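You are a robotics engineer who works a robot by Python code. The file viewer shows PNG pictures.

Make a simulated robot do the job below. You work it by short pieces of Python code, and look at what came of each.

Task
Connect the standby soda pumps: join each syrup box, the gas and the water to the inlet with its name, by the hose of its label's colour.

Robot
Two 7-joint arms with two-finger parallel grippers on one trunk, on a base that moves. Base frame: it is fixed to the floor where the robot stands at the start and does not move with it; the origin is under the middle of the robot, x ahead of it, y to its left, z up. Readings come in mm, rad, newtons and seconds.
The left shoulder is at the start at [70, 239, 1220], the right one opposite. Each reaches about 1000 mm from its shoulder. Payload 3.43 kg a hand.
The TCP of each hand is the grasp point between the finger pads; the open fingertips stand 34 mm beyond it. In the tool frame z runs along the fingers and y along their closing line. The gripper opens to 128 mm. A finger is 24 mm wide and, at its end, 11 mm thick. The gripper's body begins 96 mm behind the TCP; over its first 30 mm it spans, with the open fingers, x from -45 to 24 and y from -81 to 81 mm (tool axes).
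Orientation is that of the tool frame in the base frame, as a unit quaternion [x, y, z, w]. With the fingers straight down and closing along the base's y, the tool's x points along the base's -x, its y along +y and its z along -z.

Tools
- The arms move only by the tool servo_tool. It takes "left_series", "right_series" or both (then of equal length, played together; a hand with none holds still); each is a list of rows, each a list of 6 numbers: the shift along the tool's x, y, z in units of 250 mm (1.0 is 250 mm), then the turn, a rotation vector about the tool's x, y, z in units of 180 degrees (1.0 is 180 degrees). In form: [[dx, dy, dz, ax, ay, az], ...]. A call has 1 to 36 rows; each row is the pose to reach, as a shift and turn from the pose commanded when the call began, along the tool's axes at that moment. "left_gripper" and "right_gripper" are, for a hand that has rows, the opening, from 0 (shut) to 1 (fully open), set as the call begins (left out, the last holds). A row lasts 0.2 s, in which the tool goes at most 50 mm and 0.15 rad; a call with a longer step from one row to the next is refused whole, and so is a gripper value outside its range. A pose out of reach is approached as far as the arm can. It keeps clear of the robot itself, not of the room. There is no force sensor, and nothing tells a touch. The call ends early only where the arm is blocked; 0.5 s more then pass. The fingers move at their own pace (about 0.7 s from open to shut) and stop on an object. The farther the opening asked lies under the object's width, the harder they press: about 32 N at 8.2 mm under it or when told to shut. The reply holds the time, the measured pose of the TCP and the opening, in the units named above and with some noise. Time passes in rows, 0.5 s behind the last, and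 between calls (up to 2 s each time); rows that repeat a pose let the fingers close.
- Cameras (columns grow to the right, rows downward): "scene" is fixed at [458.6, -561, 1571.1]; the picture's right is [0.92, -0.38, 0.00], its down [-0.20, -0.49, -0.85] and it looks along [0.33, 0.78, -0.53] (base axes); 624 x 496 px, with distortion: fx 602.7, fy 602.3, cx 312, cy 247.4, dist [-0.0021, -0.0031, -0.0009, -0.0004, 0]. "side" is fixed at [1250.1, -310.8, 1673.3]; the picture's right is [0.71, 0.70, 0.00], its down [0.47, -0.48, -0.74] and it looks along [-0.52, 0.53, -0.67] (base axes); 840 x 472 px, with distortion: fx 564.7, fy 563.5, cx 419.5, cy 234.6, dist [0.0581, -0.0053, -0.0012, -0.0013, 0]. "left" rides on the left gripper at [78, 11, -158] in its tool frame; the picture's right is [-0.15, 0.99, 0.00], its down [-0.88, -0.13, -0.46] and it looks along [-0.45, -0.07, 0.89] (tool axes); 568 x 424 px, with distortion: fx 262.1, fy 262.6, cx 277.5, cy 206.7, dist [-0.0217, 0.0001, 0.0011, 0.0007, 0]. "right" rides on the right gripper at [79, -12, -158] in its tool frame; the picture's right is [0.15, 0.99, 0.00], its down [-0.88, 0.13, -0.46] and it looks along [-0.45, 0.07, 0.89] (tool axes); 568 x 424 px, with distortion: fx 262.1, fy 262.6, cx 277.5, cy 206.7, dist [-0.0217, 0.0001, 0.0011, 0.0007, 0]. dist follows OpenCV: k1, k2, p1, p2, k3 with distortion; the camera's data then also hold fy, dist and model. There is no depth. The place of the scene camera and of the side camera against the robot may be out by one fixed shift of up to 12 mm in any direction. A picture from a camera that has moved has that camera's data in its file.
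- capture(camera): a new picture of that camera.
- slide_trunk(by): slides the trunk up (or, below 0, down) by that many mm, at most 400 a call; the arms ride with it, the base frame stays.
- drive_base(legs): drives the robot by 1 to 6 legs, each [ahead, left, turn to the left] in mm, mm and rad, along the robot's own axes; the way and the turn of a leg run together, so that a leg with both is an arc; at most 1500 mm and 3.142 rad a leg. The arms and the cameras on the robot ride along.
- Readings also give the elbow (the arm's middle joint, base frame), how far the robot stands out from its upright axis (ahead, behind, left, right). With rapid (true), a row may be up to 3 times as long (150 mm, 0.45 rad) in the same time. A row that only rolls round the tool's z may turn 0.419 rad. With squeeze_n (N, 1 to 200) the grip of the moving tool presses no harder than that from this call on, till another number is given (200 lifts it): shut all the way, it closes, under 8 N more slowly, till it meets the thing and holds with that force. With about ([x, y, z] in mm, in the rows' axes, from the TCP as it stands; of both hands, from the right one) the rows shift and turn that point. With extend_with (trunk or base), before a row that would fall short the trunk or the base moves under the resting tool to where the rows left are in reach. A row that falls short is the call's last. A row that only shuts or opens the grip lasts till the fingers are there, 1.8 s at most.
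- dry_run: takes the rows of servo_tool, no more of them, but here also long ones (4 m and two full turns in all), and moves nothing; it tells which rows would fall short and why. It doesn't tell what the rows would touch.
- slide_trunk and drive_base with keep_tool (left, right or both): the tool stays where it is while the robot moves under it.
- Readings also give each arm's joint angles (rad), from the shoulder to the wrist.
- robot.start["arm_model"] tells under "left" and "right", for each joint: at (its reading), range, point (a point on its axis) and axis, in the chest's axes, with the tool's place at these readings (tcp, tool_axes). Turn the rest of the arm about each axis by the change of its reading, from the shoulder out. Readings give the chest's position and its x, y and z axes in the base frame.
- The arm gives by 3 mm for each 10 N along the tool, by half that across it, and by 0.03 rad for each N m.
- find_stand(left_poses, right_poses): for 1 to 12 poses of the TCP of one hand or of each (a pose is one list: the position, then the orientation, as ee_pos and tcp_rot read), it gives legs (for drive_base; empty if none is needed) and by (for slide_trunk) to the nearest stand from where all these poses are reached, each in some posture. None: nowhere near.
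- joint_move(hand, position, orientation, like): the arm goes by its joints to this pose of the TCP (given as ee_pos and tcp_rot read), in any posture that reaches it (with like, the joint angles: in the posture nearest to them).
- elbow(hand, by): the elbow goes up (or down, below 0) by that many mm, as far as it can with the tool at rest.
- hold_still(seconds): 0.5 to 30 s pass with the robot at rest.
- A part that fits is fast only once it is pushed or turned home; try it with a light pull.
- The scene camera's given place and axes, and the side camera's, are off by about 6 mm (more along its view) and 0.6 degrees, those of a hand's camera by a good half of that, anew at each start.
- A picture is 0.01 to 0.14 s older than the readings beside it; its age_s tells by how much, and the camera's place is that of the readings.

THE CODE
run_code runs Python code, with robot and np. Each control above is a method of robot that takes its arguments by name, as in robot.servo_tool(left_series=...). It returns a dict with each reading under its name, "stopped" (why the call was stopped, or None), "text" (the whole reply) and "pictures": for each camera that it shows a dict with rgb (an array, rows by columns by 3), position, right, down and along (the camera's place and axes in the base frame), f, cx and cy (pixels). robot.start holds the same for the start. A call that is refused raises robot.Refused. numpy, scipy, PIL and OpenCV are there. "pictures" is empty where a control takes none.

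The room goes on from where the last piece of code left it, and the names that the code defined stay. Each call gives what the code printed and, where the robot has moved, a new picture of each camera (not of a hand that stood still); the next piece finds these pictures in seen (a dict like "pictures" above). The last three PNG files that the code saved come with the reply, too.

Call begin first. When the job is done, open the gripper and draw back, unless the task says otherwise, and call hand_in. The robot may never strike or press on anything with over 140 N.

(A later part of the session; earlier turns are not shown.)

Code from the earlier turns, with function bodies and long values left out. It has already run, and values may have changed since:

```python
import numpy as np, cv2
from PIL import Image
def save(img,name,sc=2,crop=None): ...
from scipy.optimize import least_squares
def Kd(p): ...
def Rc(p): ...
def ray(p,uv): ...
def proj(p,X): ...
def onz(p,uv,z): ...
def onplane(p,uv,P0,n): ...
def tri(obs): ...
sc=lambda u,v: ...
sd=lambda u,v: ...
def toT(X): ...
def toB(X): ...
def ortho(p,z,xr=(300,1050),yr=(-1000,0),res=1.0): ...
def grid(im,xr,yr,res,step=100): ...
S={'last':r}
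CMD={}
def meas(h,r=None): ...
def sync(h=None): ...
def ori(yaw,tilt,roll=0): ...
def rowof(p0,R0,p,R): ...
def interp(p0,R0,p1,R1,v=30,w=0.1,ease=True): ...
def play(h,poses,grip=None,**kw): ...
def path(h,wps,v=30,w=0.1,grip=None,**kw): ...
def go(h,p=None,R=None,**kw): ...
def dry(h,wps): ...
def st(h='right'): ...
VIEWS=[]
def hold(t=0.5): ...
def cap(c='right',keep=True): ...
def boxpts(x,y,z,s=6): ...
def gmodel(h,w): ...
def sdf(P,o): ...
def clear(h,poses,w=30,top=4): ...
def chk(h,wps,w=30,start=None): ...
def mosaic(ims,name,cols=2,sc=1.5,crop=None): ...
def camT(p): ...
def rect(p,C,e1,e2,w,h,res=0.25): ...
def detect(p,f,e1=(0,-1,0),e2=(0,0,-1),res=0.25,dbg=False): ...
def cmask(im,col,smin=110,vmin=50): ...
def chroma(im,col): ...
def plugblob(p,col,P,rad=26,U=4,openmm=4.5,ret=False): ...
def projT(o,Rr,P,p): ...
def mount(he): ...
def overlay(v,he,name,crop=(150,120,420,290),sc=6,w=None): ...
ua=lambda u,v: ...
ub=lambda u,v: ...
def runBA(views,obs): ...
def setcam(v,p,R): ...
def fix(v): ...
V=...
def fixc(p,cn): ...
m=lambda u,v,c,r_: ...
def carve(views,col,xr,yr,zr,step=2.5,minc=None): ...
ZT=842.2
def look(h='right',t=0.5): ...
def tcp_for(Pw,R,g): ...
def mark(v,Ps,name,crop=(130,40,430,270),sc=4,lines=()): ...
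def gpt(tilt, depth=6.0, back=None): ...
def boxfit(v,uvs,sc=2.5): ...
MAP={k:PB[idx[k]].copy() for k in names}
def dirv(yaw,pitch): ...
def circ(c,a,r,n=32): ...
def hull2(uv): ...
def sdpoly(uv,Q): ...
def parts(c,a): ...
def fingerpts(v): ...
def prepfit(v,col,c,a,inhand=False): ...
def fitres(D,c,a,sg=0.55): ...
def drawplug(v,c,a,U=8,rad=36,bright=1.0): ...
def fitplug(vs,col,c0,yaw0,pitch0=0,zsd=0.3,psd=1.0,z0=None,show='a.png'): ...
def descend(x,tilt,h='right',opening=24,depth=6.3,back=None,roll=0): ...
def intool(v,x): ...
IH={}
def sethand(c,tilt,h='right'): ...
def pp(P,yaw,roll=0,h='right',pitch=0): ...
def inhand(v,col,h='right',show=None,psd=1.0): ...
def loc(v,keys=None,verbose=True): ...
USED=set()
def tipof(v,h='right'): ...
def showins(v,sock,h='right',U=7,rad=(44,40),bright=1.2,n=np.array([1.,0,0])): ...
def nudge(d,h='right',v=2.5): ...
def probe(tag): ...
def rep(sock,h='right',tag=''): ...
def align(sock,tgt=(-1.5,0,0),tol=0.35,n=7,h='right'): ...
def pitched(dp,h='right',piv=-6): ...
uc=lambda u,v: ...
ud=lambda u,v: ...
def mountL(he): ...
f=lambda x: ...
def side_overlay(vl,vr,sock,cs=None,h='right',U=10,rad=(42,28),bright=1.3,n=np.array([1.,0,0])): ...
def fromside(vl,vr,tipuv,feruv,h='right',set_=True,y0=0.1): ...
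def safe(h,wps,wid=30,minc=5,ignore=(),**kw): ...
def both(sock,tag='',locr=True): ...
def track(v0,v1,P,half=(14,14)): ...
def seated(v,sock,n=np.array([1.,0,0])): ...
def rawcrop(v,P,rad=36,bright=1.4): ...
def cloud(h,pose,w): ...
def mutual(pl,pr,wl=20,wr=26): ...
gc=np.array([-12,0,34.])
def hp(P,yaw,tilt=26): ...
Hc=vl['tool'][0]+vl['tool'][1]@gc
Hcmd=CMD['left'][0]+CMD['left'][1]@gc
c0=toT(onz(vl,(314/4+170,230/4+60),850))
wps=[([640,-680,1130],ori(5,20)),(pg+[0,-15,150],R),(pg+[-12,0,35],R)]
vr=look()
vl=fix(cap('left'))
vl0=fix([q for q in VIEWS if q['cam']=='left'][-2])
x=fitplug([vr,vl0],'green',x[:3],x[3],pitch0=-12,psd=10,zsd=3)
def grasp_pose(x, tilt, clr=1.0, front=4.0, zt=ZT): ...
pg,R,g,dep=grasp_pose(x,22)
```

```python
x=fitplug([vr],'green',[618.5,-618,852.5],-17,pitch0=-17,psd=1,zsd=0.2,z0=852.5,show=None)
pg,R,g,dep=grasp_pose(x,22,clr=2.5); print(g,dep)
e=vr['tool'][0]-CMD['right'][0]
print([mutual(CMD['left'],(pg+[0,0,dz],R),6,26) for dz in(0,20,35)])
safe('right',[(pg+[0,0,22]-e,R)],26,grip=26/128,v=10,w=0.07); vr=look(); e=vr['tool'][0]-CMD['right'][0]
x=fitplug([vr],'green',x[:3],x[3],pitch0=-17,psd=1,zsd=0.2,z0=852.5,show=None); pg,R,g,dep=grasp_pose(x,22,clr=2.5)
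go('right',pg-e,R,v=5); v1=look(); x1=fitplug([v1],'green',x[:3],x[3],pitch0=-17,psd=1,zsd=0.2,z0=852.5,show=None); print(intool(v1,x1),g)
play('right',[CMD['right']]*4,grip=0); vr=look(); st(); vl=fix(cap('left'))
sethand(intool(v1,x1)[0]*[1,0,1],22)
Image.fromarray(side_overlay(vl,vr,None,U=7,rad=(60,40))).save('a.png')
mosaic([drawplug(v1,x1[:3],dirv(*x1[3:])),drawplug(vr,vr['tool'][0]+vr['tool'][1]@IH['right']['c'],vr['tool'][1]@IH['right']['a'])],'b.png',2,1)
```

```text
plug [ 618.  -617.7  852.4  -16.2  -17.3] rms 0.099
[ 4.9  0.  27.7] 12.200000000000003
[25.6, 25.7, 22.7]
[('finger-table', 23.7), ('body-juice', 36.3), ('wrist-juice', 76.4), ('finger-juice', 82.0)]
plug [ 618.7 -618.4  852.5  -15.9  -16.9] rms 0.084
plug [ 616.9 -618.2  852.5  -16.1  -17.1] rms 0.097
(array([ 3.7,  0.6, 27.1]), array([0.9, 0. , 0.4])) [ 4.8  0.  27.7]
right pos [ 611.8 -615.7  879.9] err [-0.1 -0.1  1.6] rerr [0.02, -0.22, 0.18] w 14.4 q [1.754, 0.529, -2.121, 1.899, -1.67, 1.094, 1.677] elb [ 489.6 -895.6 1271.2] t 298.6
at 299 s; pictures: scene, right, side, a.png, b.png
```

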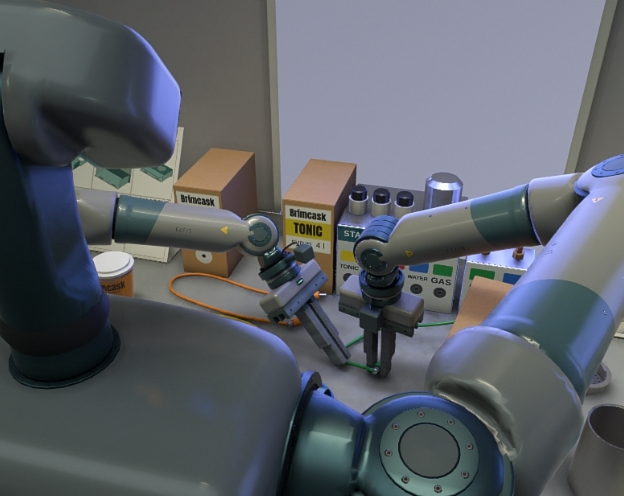

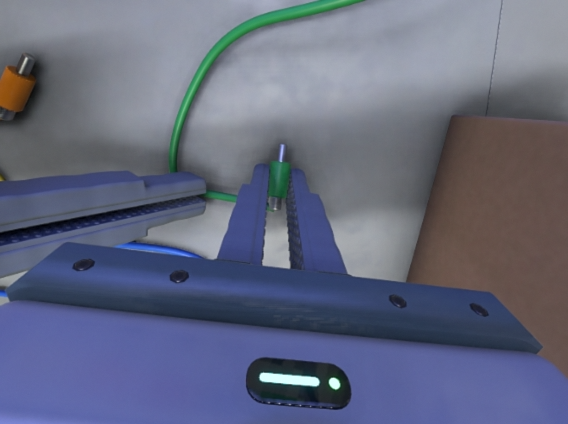

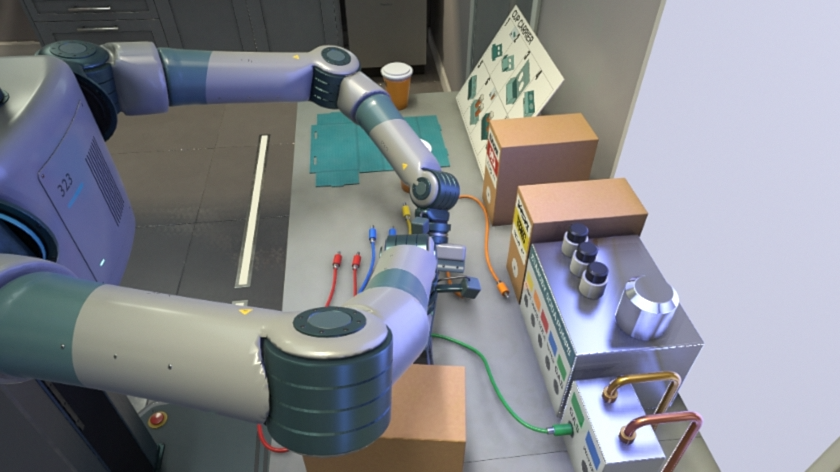

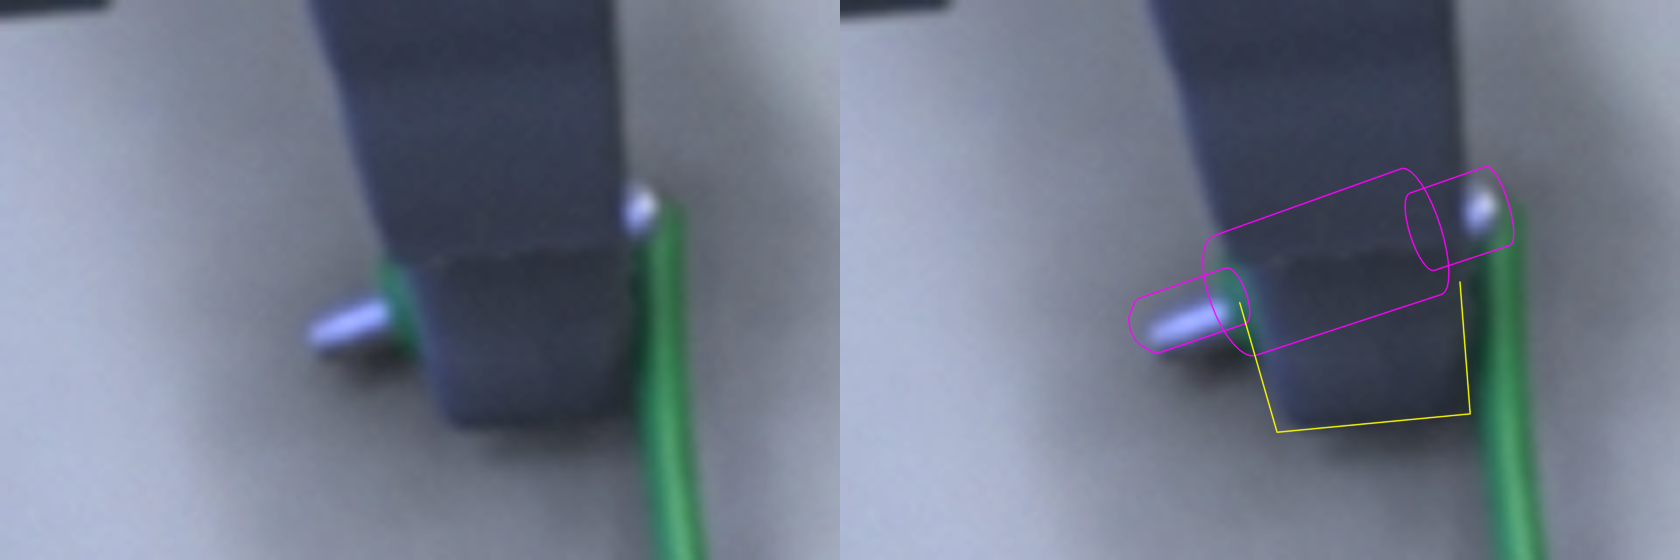

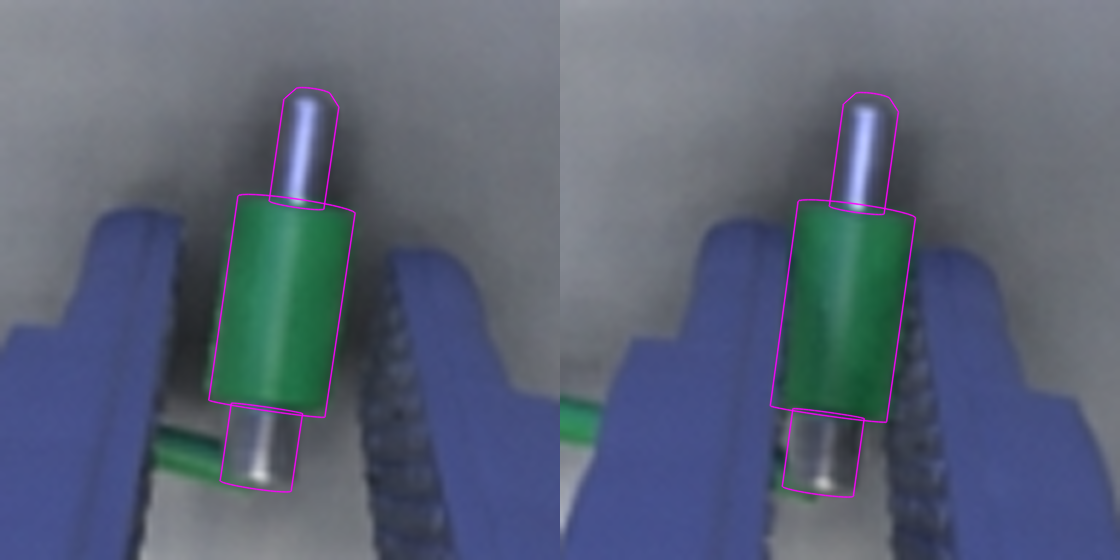

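```python
play('left',[CMD['left']]*3,grip=22/128); p,R=CMD['left']
safe('left',[(p+[0,25,50],R),([680,-480,960],ori(-72,52))],22,ignore=('finger-table',),v=15); st('left')
S0=MAP['iG']; p,R=CMD['right']
wps=[(p+[0,0,45],R),pp([720,-650,925],-3),pp([765,-690,915],0),pp(S0+[-38,0,0],0)]
print([mutual(CMD['left'],w_,22,15) for w_ in wps])
safe('right',wps,15,ignore=('finger-table',),v=12,w=0.07)
vr,vl,e=both('iG')
Image.fromarray(side_overlay(vl,vr,'iG')).save('a.png'); Image.fromarray(showins(vr,'iG')).save('b.png'); save(vl['rgb'],'c.png',2)
```

```text
[('finger-table', 12.2), ('body-tonic', 75.3), ('body-table', 88.7), ('body-pump', 95.6)]
left pos [ 679.6 -481.8  961.5] err [-0.4 -1.8  1.5] rerr [0.06, 0.03, -0.2] w 21.9 q [1.562, 0.557, -1.888, 1.744, -1.435, 0.354, -0.25] elb [ 465.6  -24.1 1215.9] t 304.3
[68.0, 87.8, 109.3, 105.3]
[('body-juice', -2.9), ('finger-table', 16.1), ('finger-pump', 28.1), ('wrist-juice', 28.4)]
NOT MOVED [('body-juice', -2.9)] every row is in reach
Traceback (most recent call last):
  File "code69", line 7, in <module>
    safe('right',wps,15,ignore=('finger-table',),v=12,w=0.07)
    ~~~~^^^^^^^^^^^^^^^^^^^^^^^^^^^^^^^^^^^^^^^^^^^^^^^^^^^^^
  File "code48", line 7, in safe
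    print('NOT MOVED',bad,d); raise RuntimeError('unsafe')
                              ^^^^^^^^^^^^^^^^^^^^^^^^^^^^
RuntimeError: unsafe
at 304 s; pictures: scene, left, side
```

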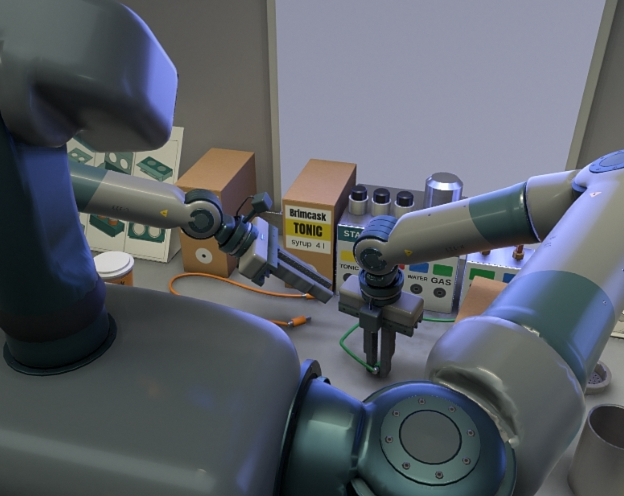

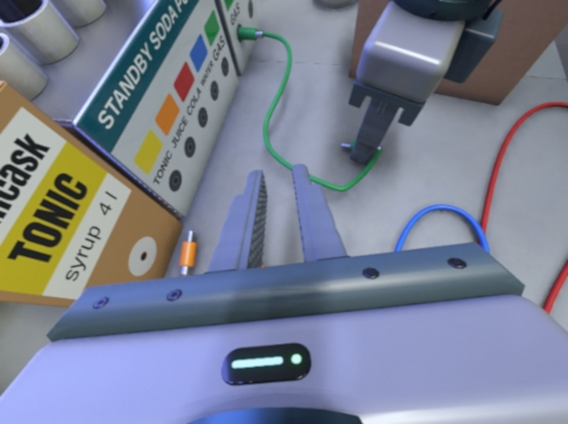

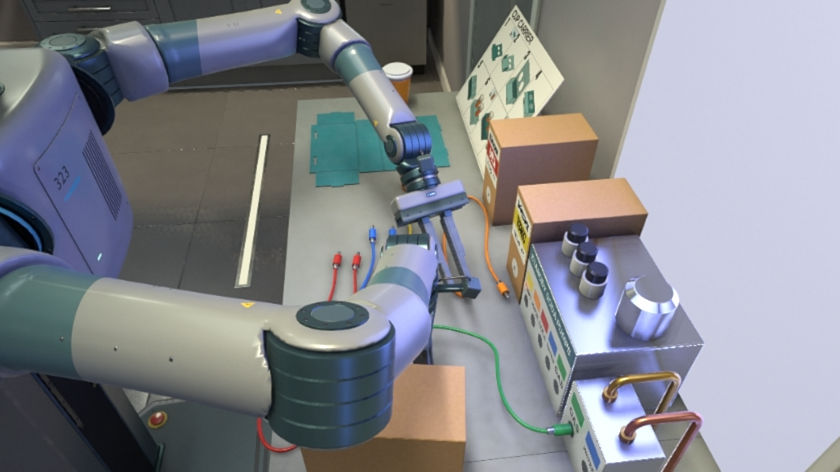

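```python
wps=[(p+[0,0,70],R),pp([730,-615,950],-3),pp([772,-660,940],0),pp(S0+[-38,0,25],0),pp(S0+[-38,0,0],0)]
print([mutual(CMD['left'],w_,22,15) for w_ in wps])
safe('right',wps,15,ignore=('finger-table',),v=12,w=0.07)
vr,vl,e=both('iG')
Image.fromarray(side_overlay(vl,vr,'iG')).save('a.png'); Image.fromarray(showins(vr,'iG')).save('b.png'); save(vl['rgb'],'c.png',2)
```

```text
[76.0, 78.9, 106.2, 115.9, 105.3]
[('body-juice', 10.8), ('finger-table', 15.1), ('finger-pump', 28.1), ('wrist-juice', 28.4)]
 tip-sock [-10.8, 0.15, -0.91] give [-0.1, 0.1, -0.9] rot [0.22, -0.0, -0.11] w 14.5
at 314 s; pictures: scene, right, side, a.png, b.png, c.png
```

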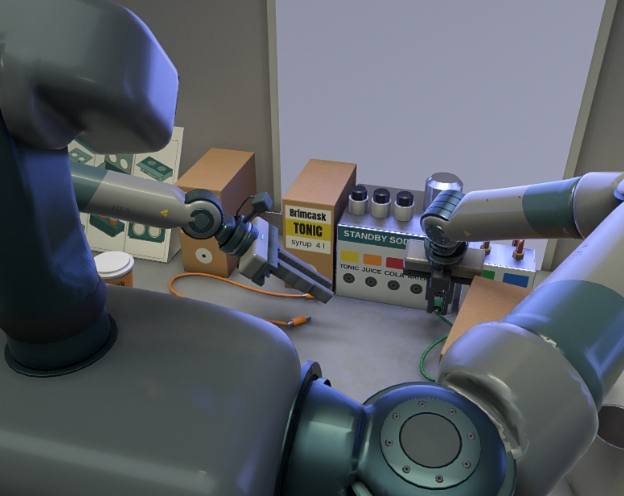

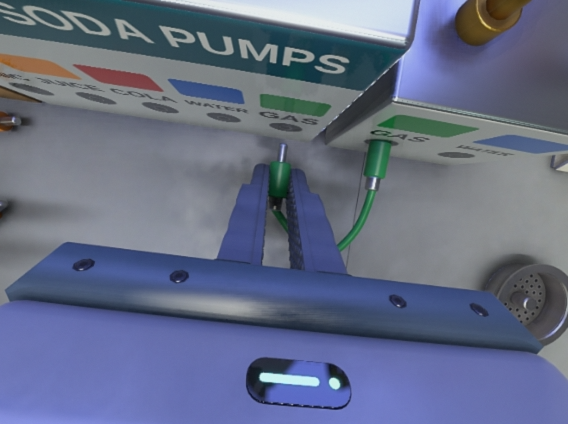

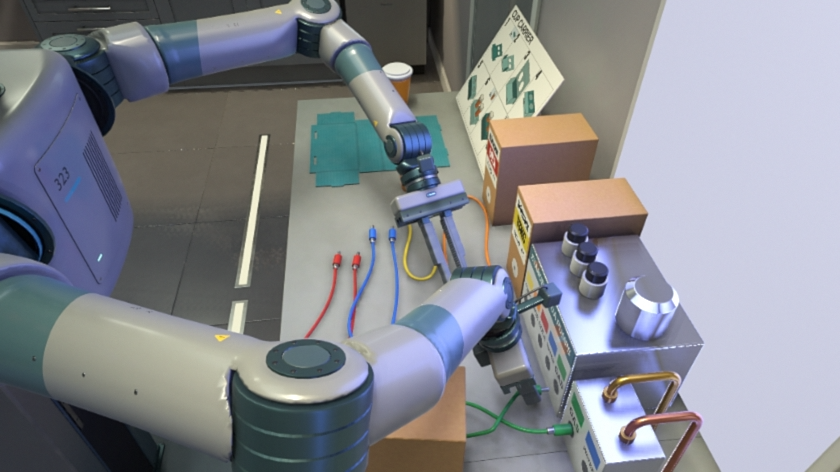

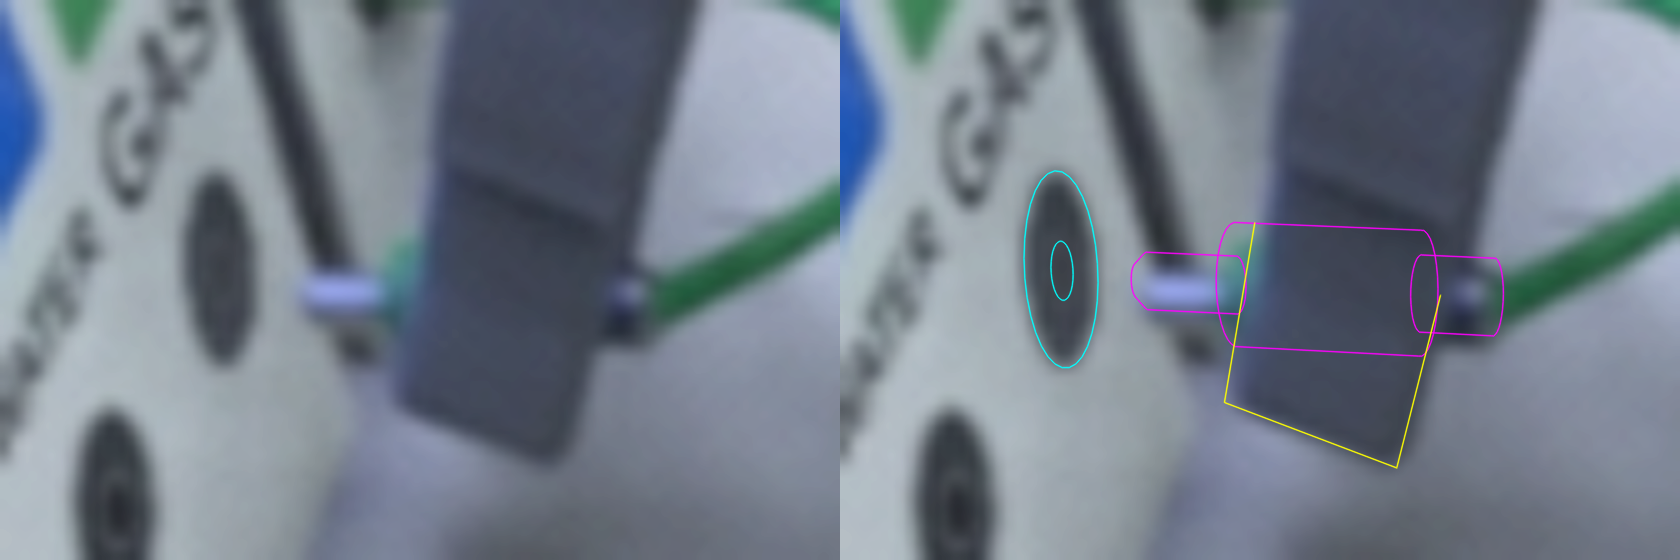

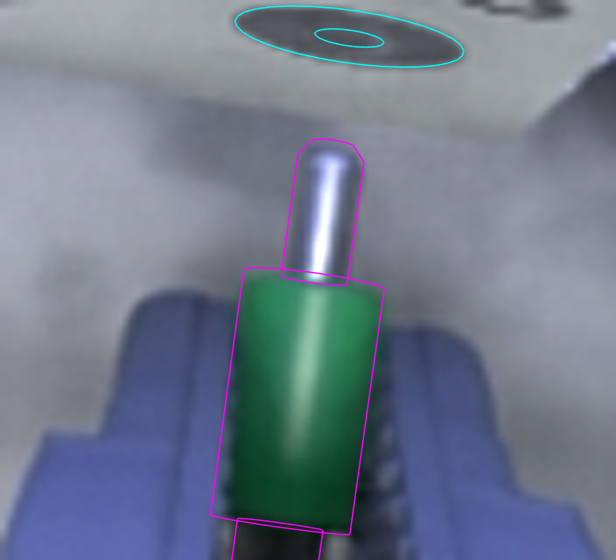

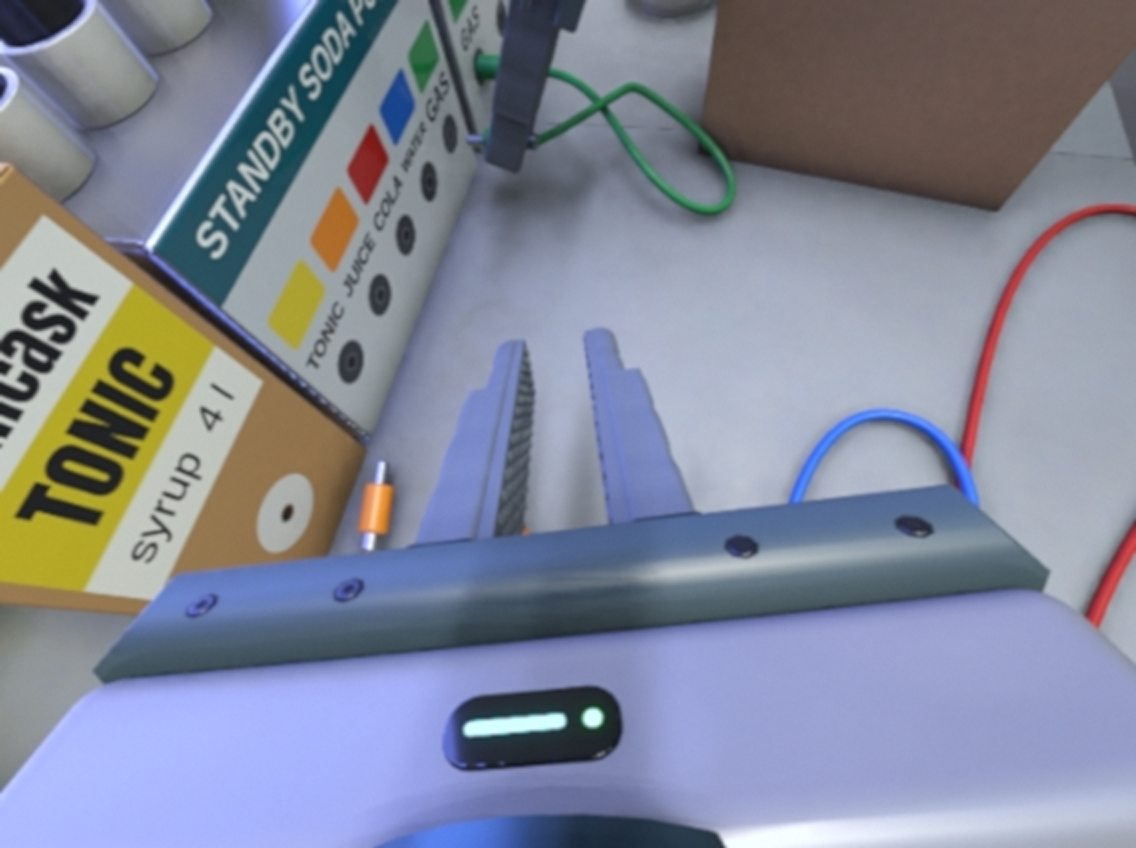

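```python
fromside(vl,vr,(297,296),(663,306))
def level(sock,d=-38,yaw=0,roll=0):
    B=vr['tool'][0]-CMD['right'][0]; p,R=pp(MAP[sock]+dirv(yaw,0)*d-B,yaw,roll); go('right',p,R,v=4,w=0.04)
level('iG',-33)
v1,e=align('iG',(-2.2,0,0),tol=0.4); vr,vl,e=both('iG'); i1=side_overlay(vl,vr,'iG')
Image.fromarray(i1).save('a.png'); Image.fromarray(showins(vr,'iG')).save('b.png')
```

```text
tip [28.8  0.1 40. ] fer [-19.1   0.1  19.4] L 52.2 tilt 23.3 c [ 2.9  0.1 28.8]
  al tip-sock [-4.74, 0.64, 0.74] give [0.9, 0.4, -0.1] rot [0.15, 0.04, 0.39] w 14.5
  al tip-sock [-2.5, -0.12, 0.34] give [0.8, 0.1, 0.0] rot [0.1, 0.06, 0.44] w 14.5
 tip-sock [-2.5, -0.15, 0.31] give [0.8, 0.1, 0.0] rot [0.11, 0.06, 0.45] w 14.5
at 317 s; pictures: scene, right, side, a.png, b.png
```

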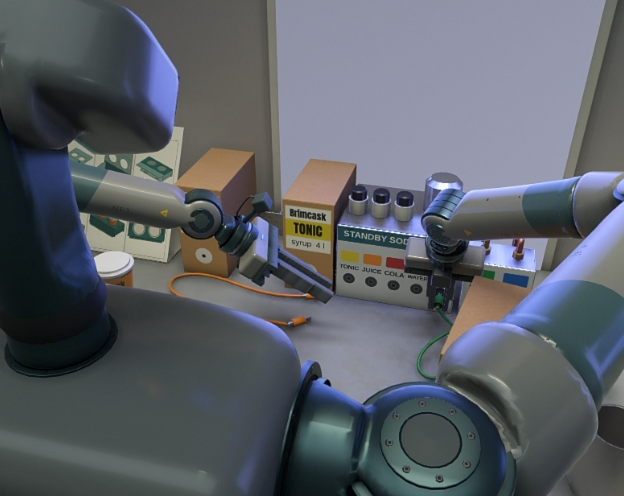

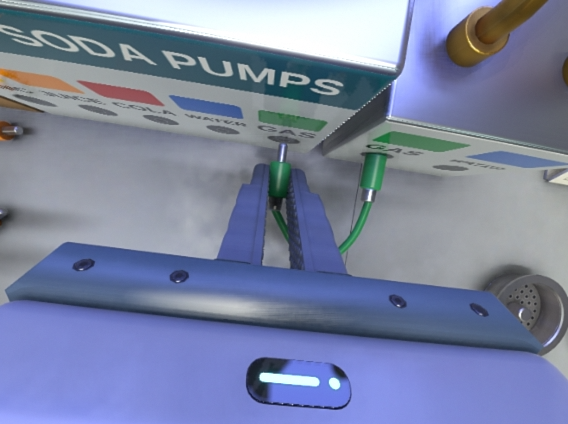

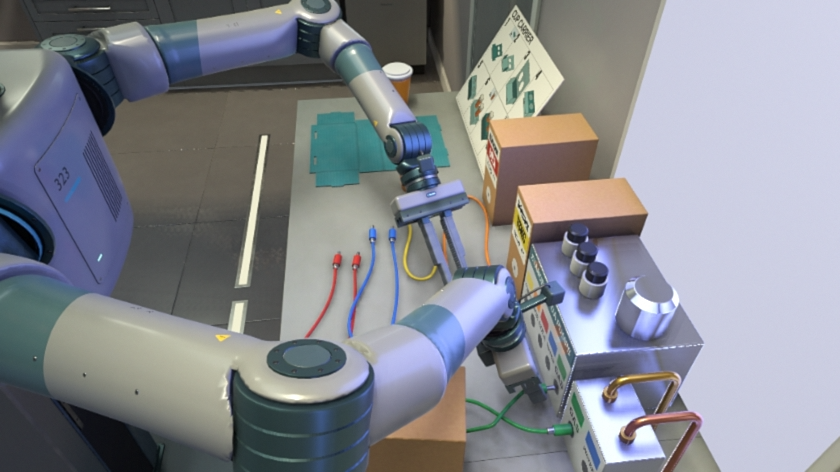

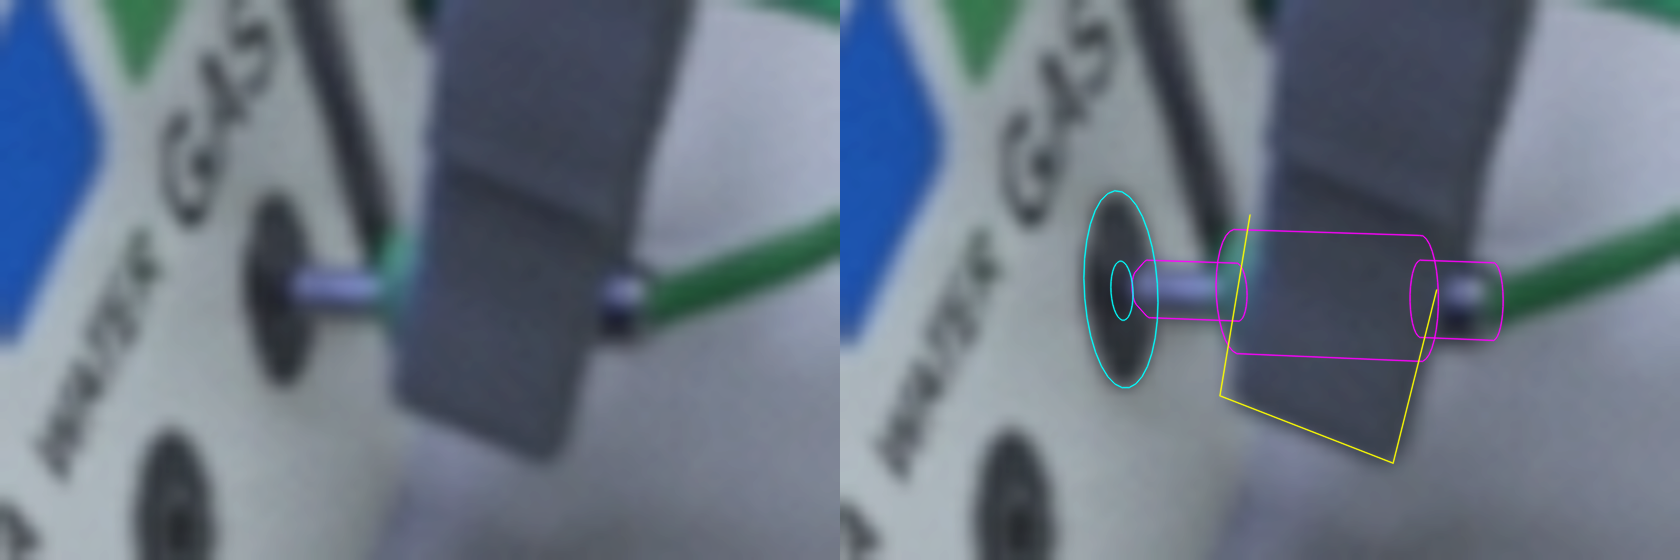

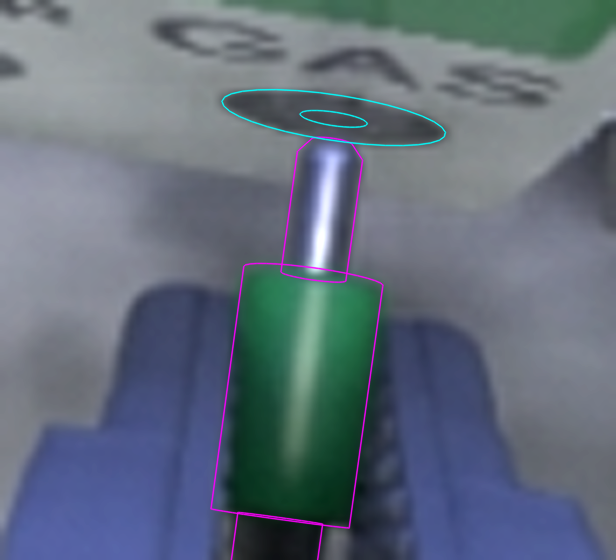

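```python
def feed(sock,n=np.array([1.,0,0]),maxgive=6.5,repf=None):
    repf=repf or rep
    v,e=repf(sock,tag='start'); b=(v['tool'][0]-CMD['right'][0])@n
    give=lambda v:b-(v['tool'][0]-CMD['right'][0])@n
    nudge(n*(3.5-e@n),v=3.2); v,e=repf(sock,tag='entry')
    if e@n<2.0 or give(v)>2.2:
        print('NOT ENTERED'); nudge(-n*6.5,v=3); return None
    USED.add(sock); last=e@n
    for d in(7,5,3,2,1.5,1.5):
        nudge(n*d,v=2); v,e=repf(sock,tag='push'); print('   give',round(give(v),1))
        if give(v)>maxgive or (e@n-last<0.5 and give(v)>4.5 and e@n>12.5): break
        last=e@n
    S['home']=(v,e,give(v),b); return v
def pulltest(sock,n=np.array([1.,0,0]),repf=None):
    repf=repf or rep
    v,e,gv,b=S['home']
    nudge(-n*gv,v=2.5); v,e1=repf(sock,tag='relax'); nudge(-n*1.6,v=1); v,e2=repf(sock,tag='pull')
    print('moved under pull',round(float((e2-e1)@n),2),'pull give',round(float((v['tool'][0]-CMD['right'][0])@n-b),1))
    nudge(n*6,v=2); v,e3=repf(sock,tag='reseat'); nudge(-n*4.2,v=2.2)
v=feed('iG')
if v is not None:
    vl=loc(fix(cap('left')),verbose=False); Image.fromarray(side_overlay(vl,v,'iG')).save('a.png'); Image.fromarray(showins(v,'iG')).save('b.png')
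```

```text
start tip-sock [-2.5, -0.12, 0.34] give [0.8, 0.2, -0.0] rot [0.09, 0.01, 0.4] w 14.5
entry tip-sock [1.38, 0.28, 0.82] give [-1.3, 0.6, 0.5] rot [0.13, 0.09, 0.34] w 14.5
NOT ENTERED
at 321 s; pictures: scene, side
```

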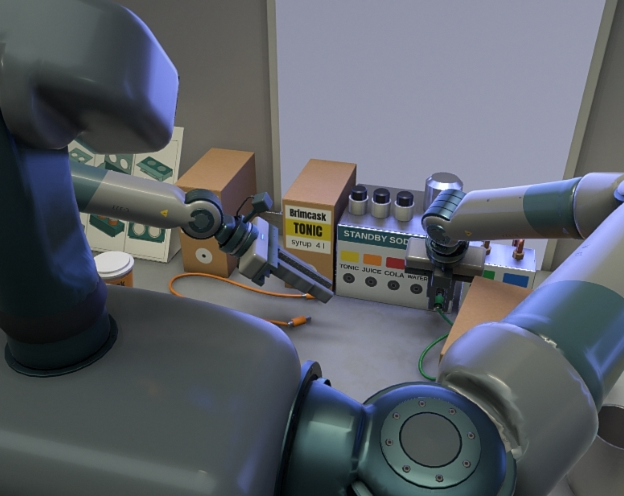

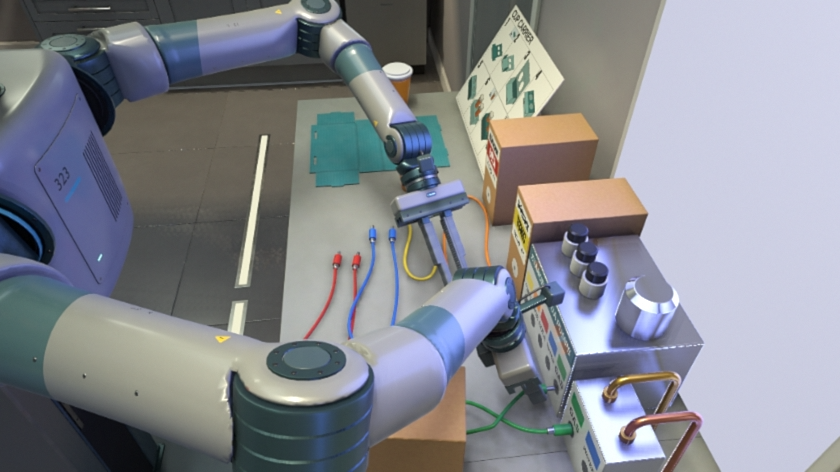

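```python
def feed(sock,n=np.array([1.,0,0]),maxgive=6.5,repf=None):
    repf=repf or rep
    v,e=repf(sock,tag='start'); b=(v['tool'][0]-CMD['right'][0])@n
    give=lambda v:b-(v['tool'][0]-CMD['right'][0])@n
    nudge(n*(3.5-e@n),v=3.2); v,e=repf(sock,tag='entry'); lat=np.cross([0,0,1.],n)
    if e@n<2.3:
        for k in range(2):
            p,R=CMD['right']; p=p-(e-n*(e@n))*0.7+n*(0.6 if give(v)<2 else 0); r_=0.9+0.5*k
            play('right',[(p+r_*(np.cos(t)*np.array([0,0,-1.])+np.sin(t)*lat),R) for t in np.linspace(0,2*np.pi,8,endpoint=False)]+[(p,R)])
            v,e=repf(sock,tag='wiggle')
            if e@n>=2.3: break
        else:
            print('NOT ENTERED'); nudge(-n*6.5,v=3); return None
    USED.add(sock); last=e@n
    for d in(7,5,3,2,1.5,1.5):
        nudge(n*d,v=2); v,e=repf(sock,tag='push'); print('   give',round(give(v),1))
        if give(v)>maxgive or (e@n-last<0.5 and give(v)>4.5 and e@n>12.5): break
        last=e@n
    S['home']=(v,e,give(v),b); return v
align('iG',(-2.0,0,-0.3),tol=0.35)
v=feed('iG')
vv=v or loc(look()); vl=loc(fix(cap('left')),verbose=False); Image.fromarray(side_overlay(vl,vv,'iG')).save('a.png'); Image.fromarray(showins(vv,'iG')).save('b.png')
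```

```text
al tip-sock [-3.15, -0.85, 0.03] give [0.7, -0.6, -0.3] rot [0.12, 0.02, 0.37] w 14.5
  al tip-sock [-2.37, -0.18, -0.05] give [0.4, -0.5, -0.1] rot [0.07, 0.01, 0.38] w 14.5
start tip-sock [-2.35, -0.17, -0.06] give [0.4, -0.5, -0.2] rot [0.07, 0.01, 0.38] w 14.5
entry tip-sock [2.19, 0.34, 1.02] give [-0.8, 0.0, 1.0] rot [0.1, 0.14, 0.32] w 14.5
wiggle tip-sock [4.27, 0.31, 1.36] give [0.5, 0.2, 1.9] rot [0.08, -0.17, 0.46] w 14.5
push tip-sock [8.5, 0.28, 1.57] give [-2.2, 0.1, 2.2] rot [0.07, -0.03, 0.53] w 14.5
   give 2.6
push tip-sock [10.4, 0.48, 1.03] give [-5.1, 0.4, 2.0] rot [0.09, 0.48, 0.35] w 14.5
   give 5.5
push tip-sock [14.38, 0.31, 1.45] give [-4.1, 0.1, 2.4] rot [0.13, 0.43, 0.48] w 14.5
   give 4.5
push tip-sock [14.38, 0.26, 1.36] give [-6.0, 0.2, 2.4] rot [0.04, 0.6, 0.33] w 14.5
   give 6.5
at 333 s; pictures: scene, right, side, a.png, b.png
```

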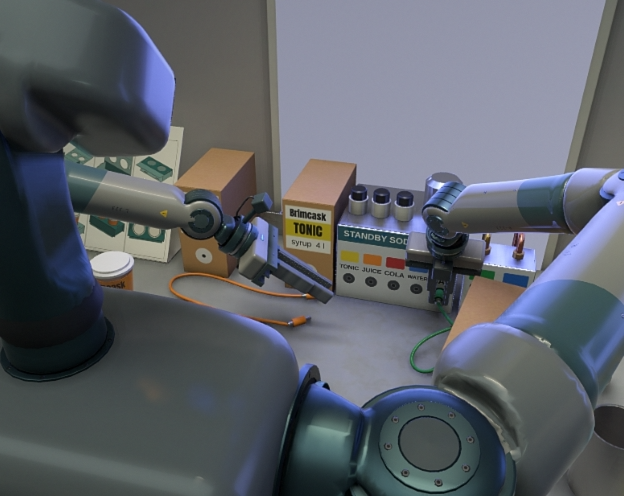

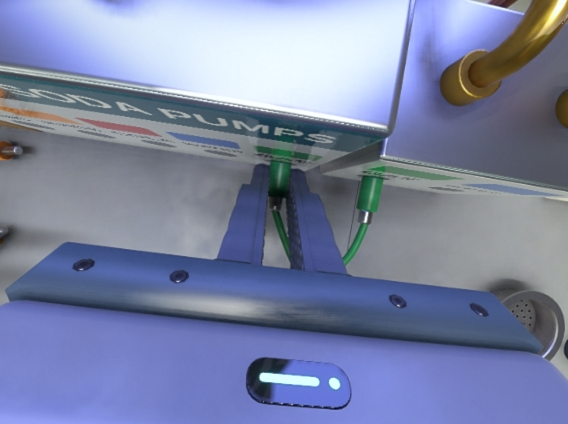

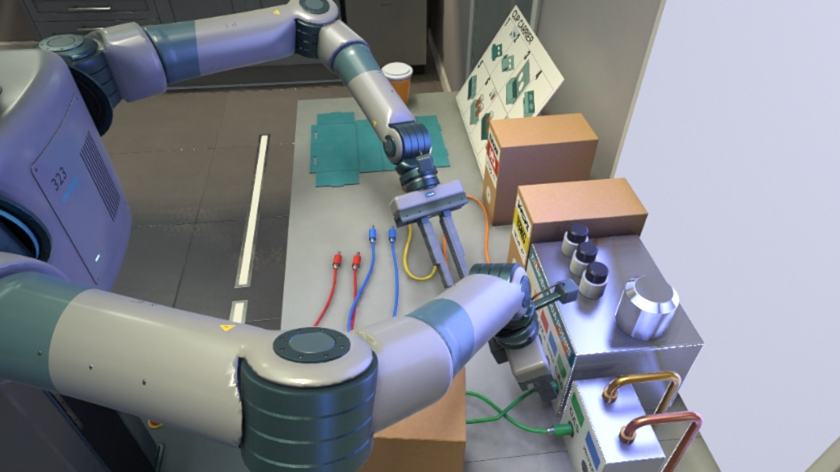

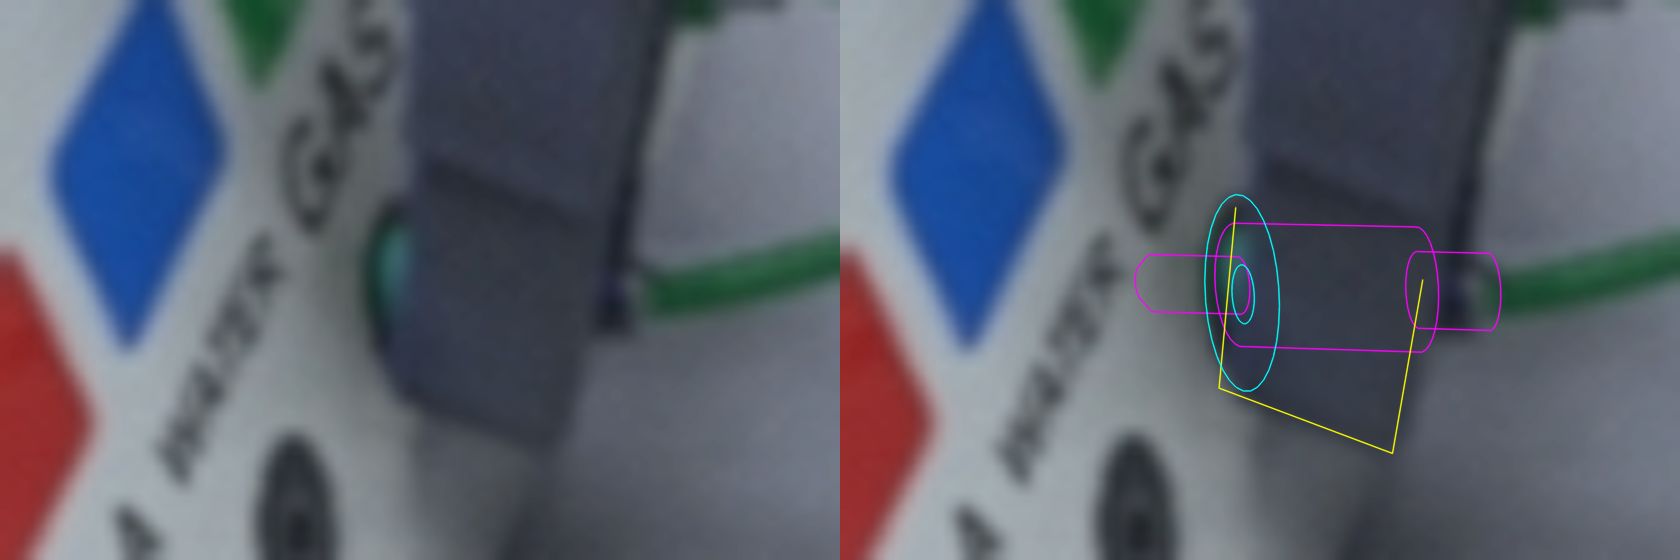

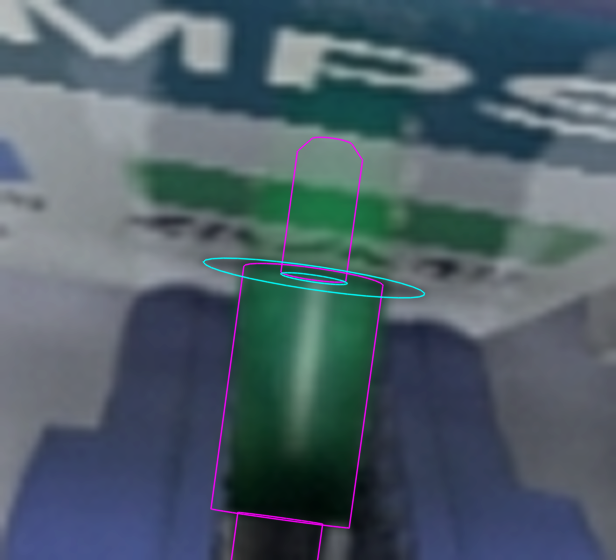

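```python
pulltest('iG')
def release(sock,n=np.array([1.,0,0]),op=25):
    play('right',[CMD['right']]*3,grip=op/128); hold()
    nudge(-n*6+[0,0,30],v=7); nudge(-n*14+[0,0,16],v=8)
    vr=loc(look('right'),verbose=False); vl=loc(fix(cap('left')),verbose=False); P=MAP[sock]-n*10
    mosaic([rawcrop(vr,P),rawcrop(vl,P),seated(vr,sock,n),seated(vl,sock,n)],'a.png',4,0.75); return vr,vl
vr,vl=release('iG'); save(vl['rgb'],'b.png',4,(200,0,420,150))
```

```text
relax tip-sock [12.88, 0.22, 2.01] give [-1.4, 0.2, 2.5] rot [0.02, -0.11, 0.34] w 14.5
pull tip-sock [14.32, -0.02, 2.15] give [1.5, -0.1, 2.5] rot [0.02, -0.33, 0.39] w 14.5
moved under pull 1.44 pull give 1.1
reseat tip-sock [14.27, 0.04, 1.81] give [-4.2, -0.0, 2.7] rot [0.11, 0.36, 0.32] w 14.5
at 344 s; pictures: scene, right, side, a.png, b.png
```

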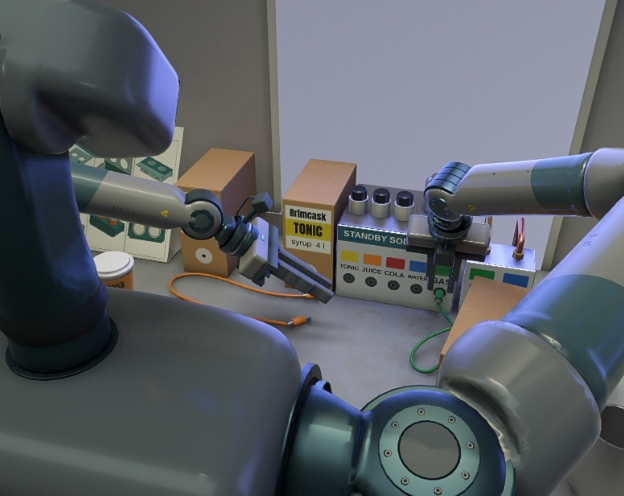

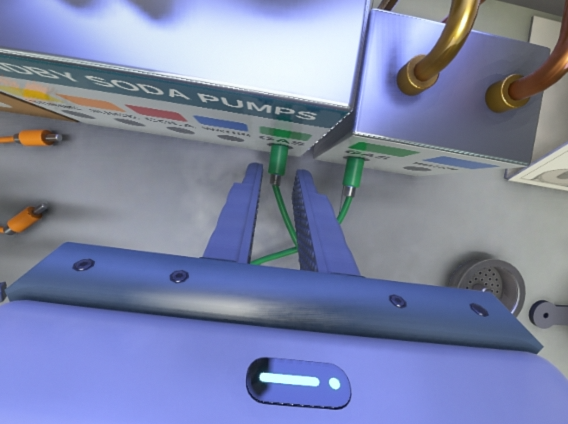

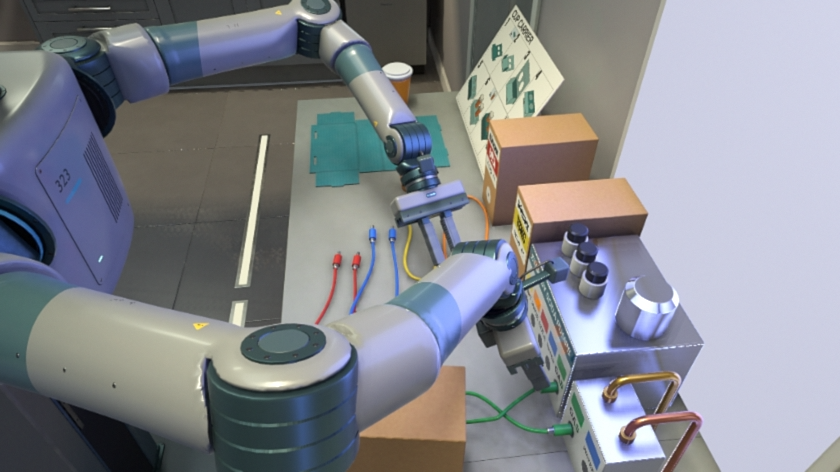

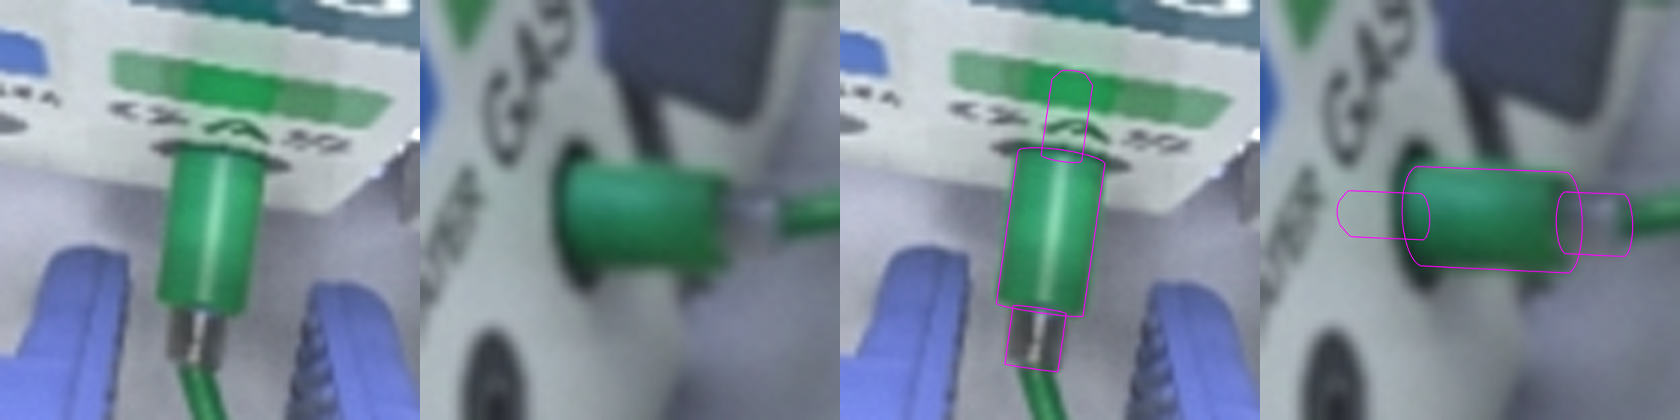

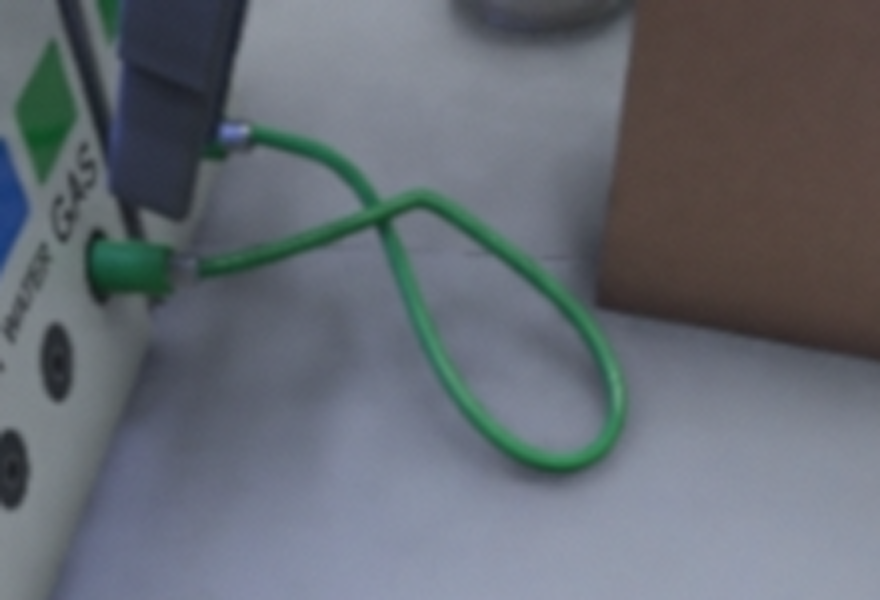

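```python
def fitplug2(vs,col,c0,yaw0,pitch0=0,psd=20,osd=0.6,show='a.png'):
    x=np.r_[c0,yaw0,pitch0,np.zeros(3*len(vs))].astype(float)
    for it in range(4):
        Ds=[prepfit(v,col,x[:3]+x[5+3*i:8+3*i],dirv(*x[3:5])) for i,v in enumerate(vs)]
        f=lambda x:np.concatenate([fitres(D,x[:3]+x[5+3*i:8+3*i],dirv(*x[3:5]),1.2 if it==0 else 0.55)/0.4 for i,D in enumerate(Ds)]+[x[5:]/osd,[(x[4]-pitch0)/psd]])
        s_=least_squares(f,x,loss='soft_l1'); x=s_.x
    sd=np.sqrt(np.diag(np.linalg.inv(s_.jac.T@s_.jac)))[:5]
    print('plug',x[:5],'sd',sd,'rms',(s_.fun[:-1-3*len(vs)].std()*0.4).round(3))
    if show: mosaic([drawplug(v,x[:3]+x[5+3*i:8+3*i],dirv(*x[3:5])) for i,v in enumerate(vs)],show,min(4,len(vs)),0.75)
    return x[:5]
XP={}
for k,col,ids,yw in(('g1','green',(13,12,4,10,14),92),('b2','blue',(4,9,10,11,12,13),90),('b1','blue',(9,12,13,14),88),('y1','yellow',(4,7,9,10,11,12,14),95),('y2','yellow',(0,4,7,10,11,12,14),92),('r1','red',(9,10,11,12,13),80),('r2','red',(9,11,12,13),80)):
    print(k,end=' '); XP[k]=fitplug2([V[i] for i in ids],col,MAP[k],yw,show='a.png' if k=='b2' else None)
```

```text
g1 plug [ 649.7 -312.3  849.    95.    14.8] sd [0.3 0.3 0.1 0.5 1.6] rms 0.131
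b2 plug [ 590.2 -265.5  850.    84.5   -2.3] sd [0.3 0.6 1.1 0.4 1.6] rms 0.108
b1 plug [ 548.4 -260.5  851.4   86.9    2.2] sd [0.5 0.8 1.3 0.6 1.9] rms 0.131
y1 plug [ 626.2 -194.1  852.1   94.9    2.7] sd [0.3 0.7 1.1 0.4 1.6] rms 0.137
y2 plug [ 668.6 -191.2  849.5   87.5   -8.1] sd [0.3 0.7 1.  0.5 1.2] rms 0.084
r1 plug [ 471.1 -327.9  848.8   77.3    2.7] sd [0.5 0.4 1.3 0.8 1.6] rms 0.116
r2 plug [ 509.7 -335.7  848.1   77.6    3.9] sd [0.3 0.3 1.  0.7 1.8] rms 0.124
at 344 s; pictures: a.png
```

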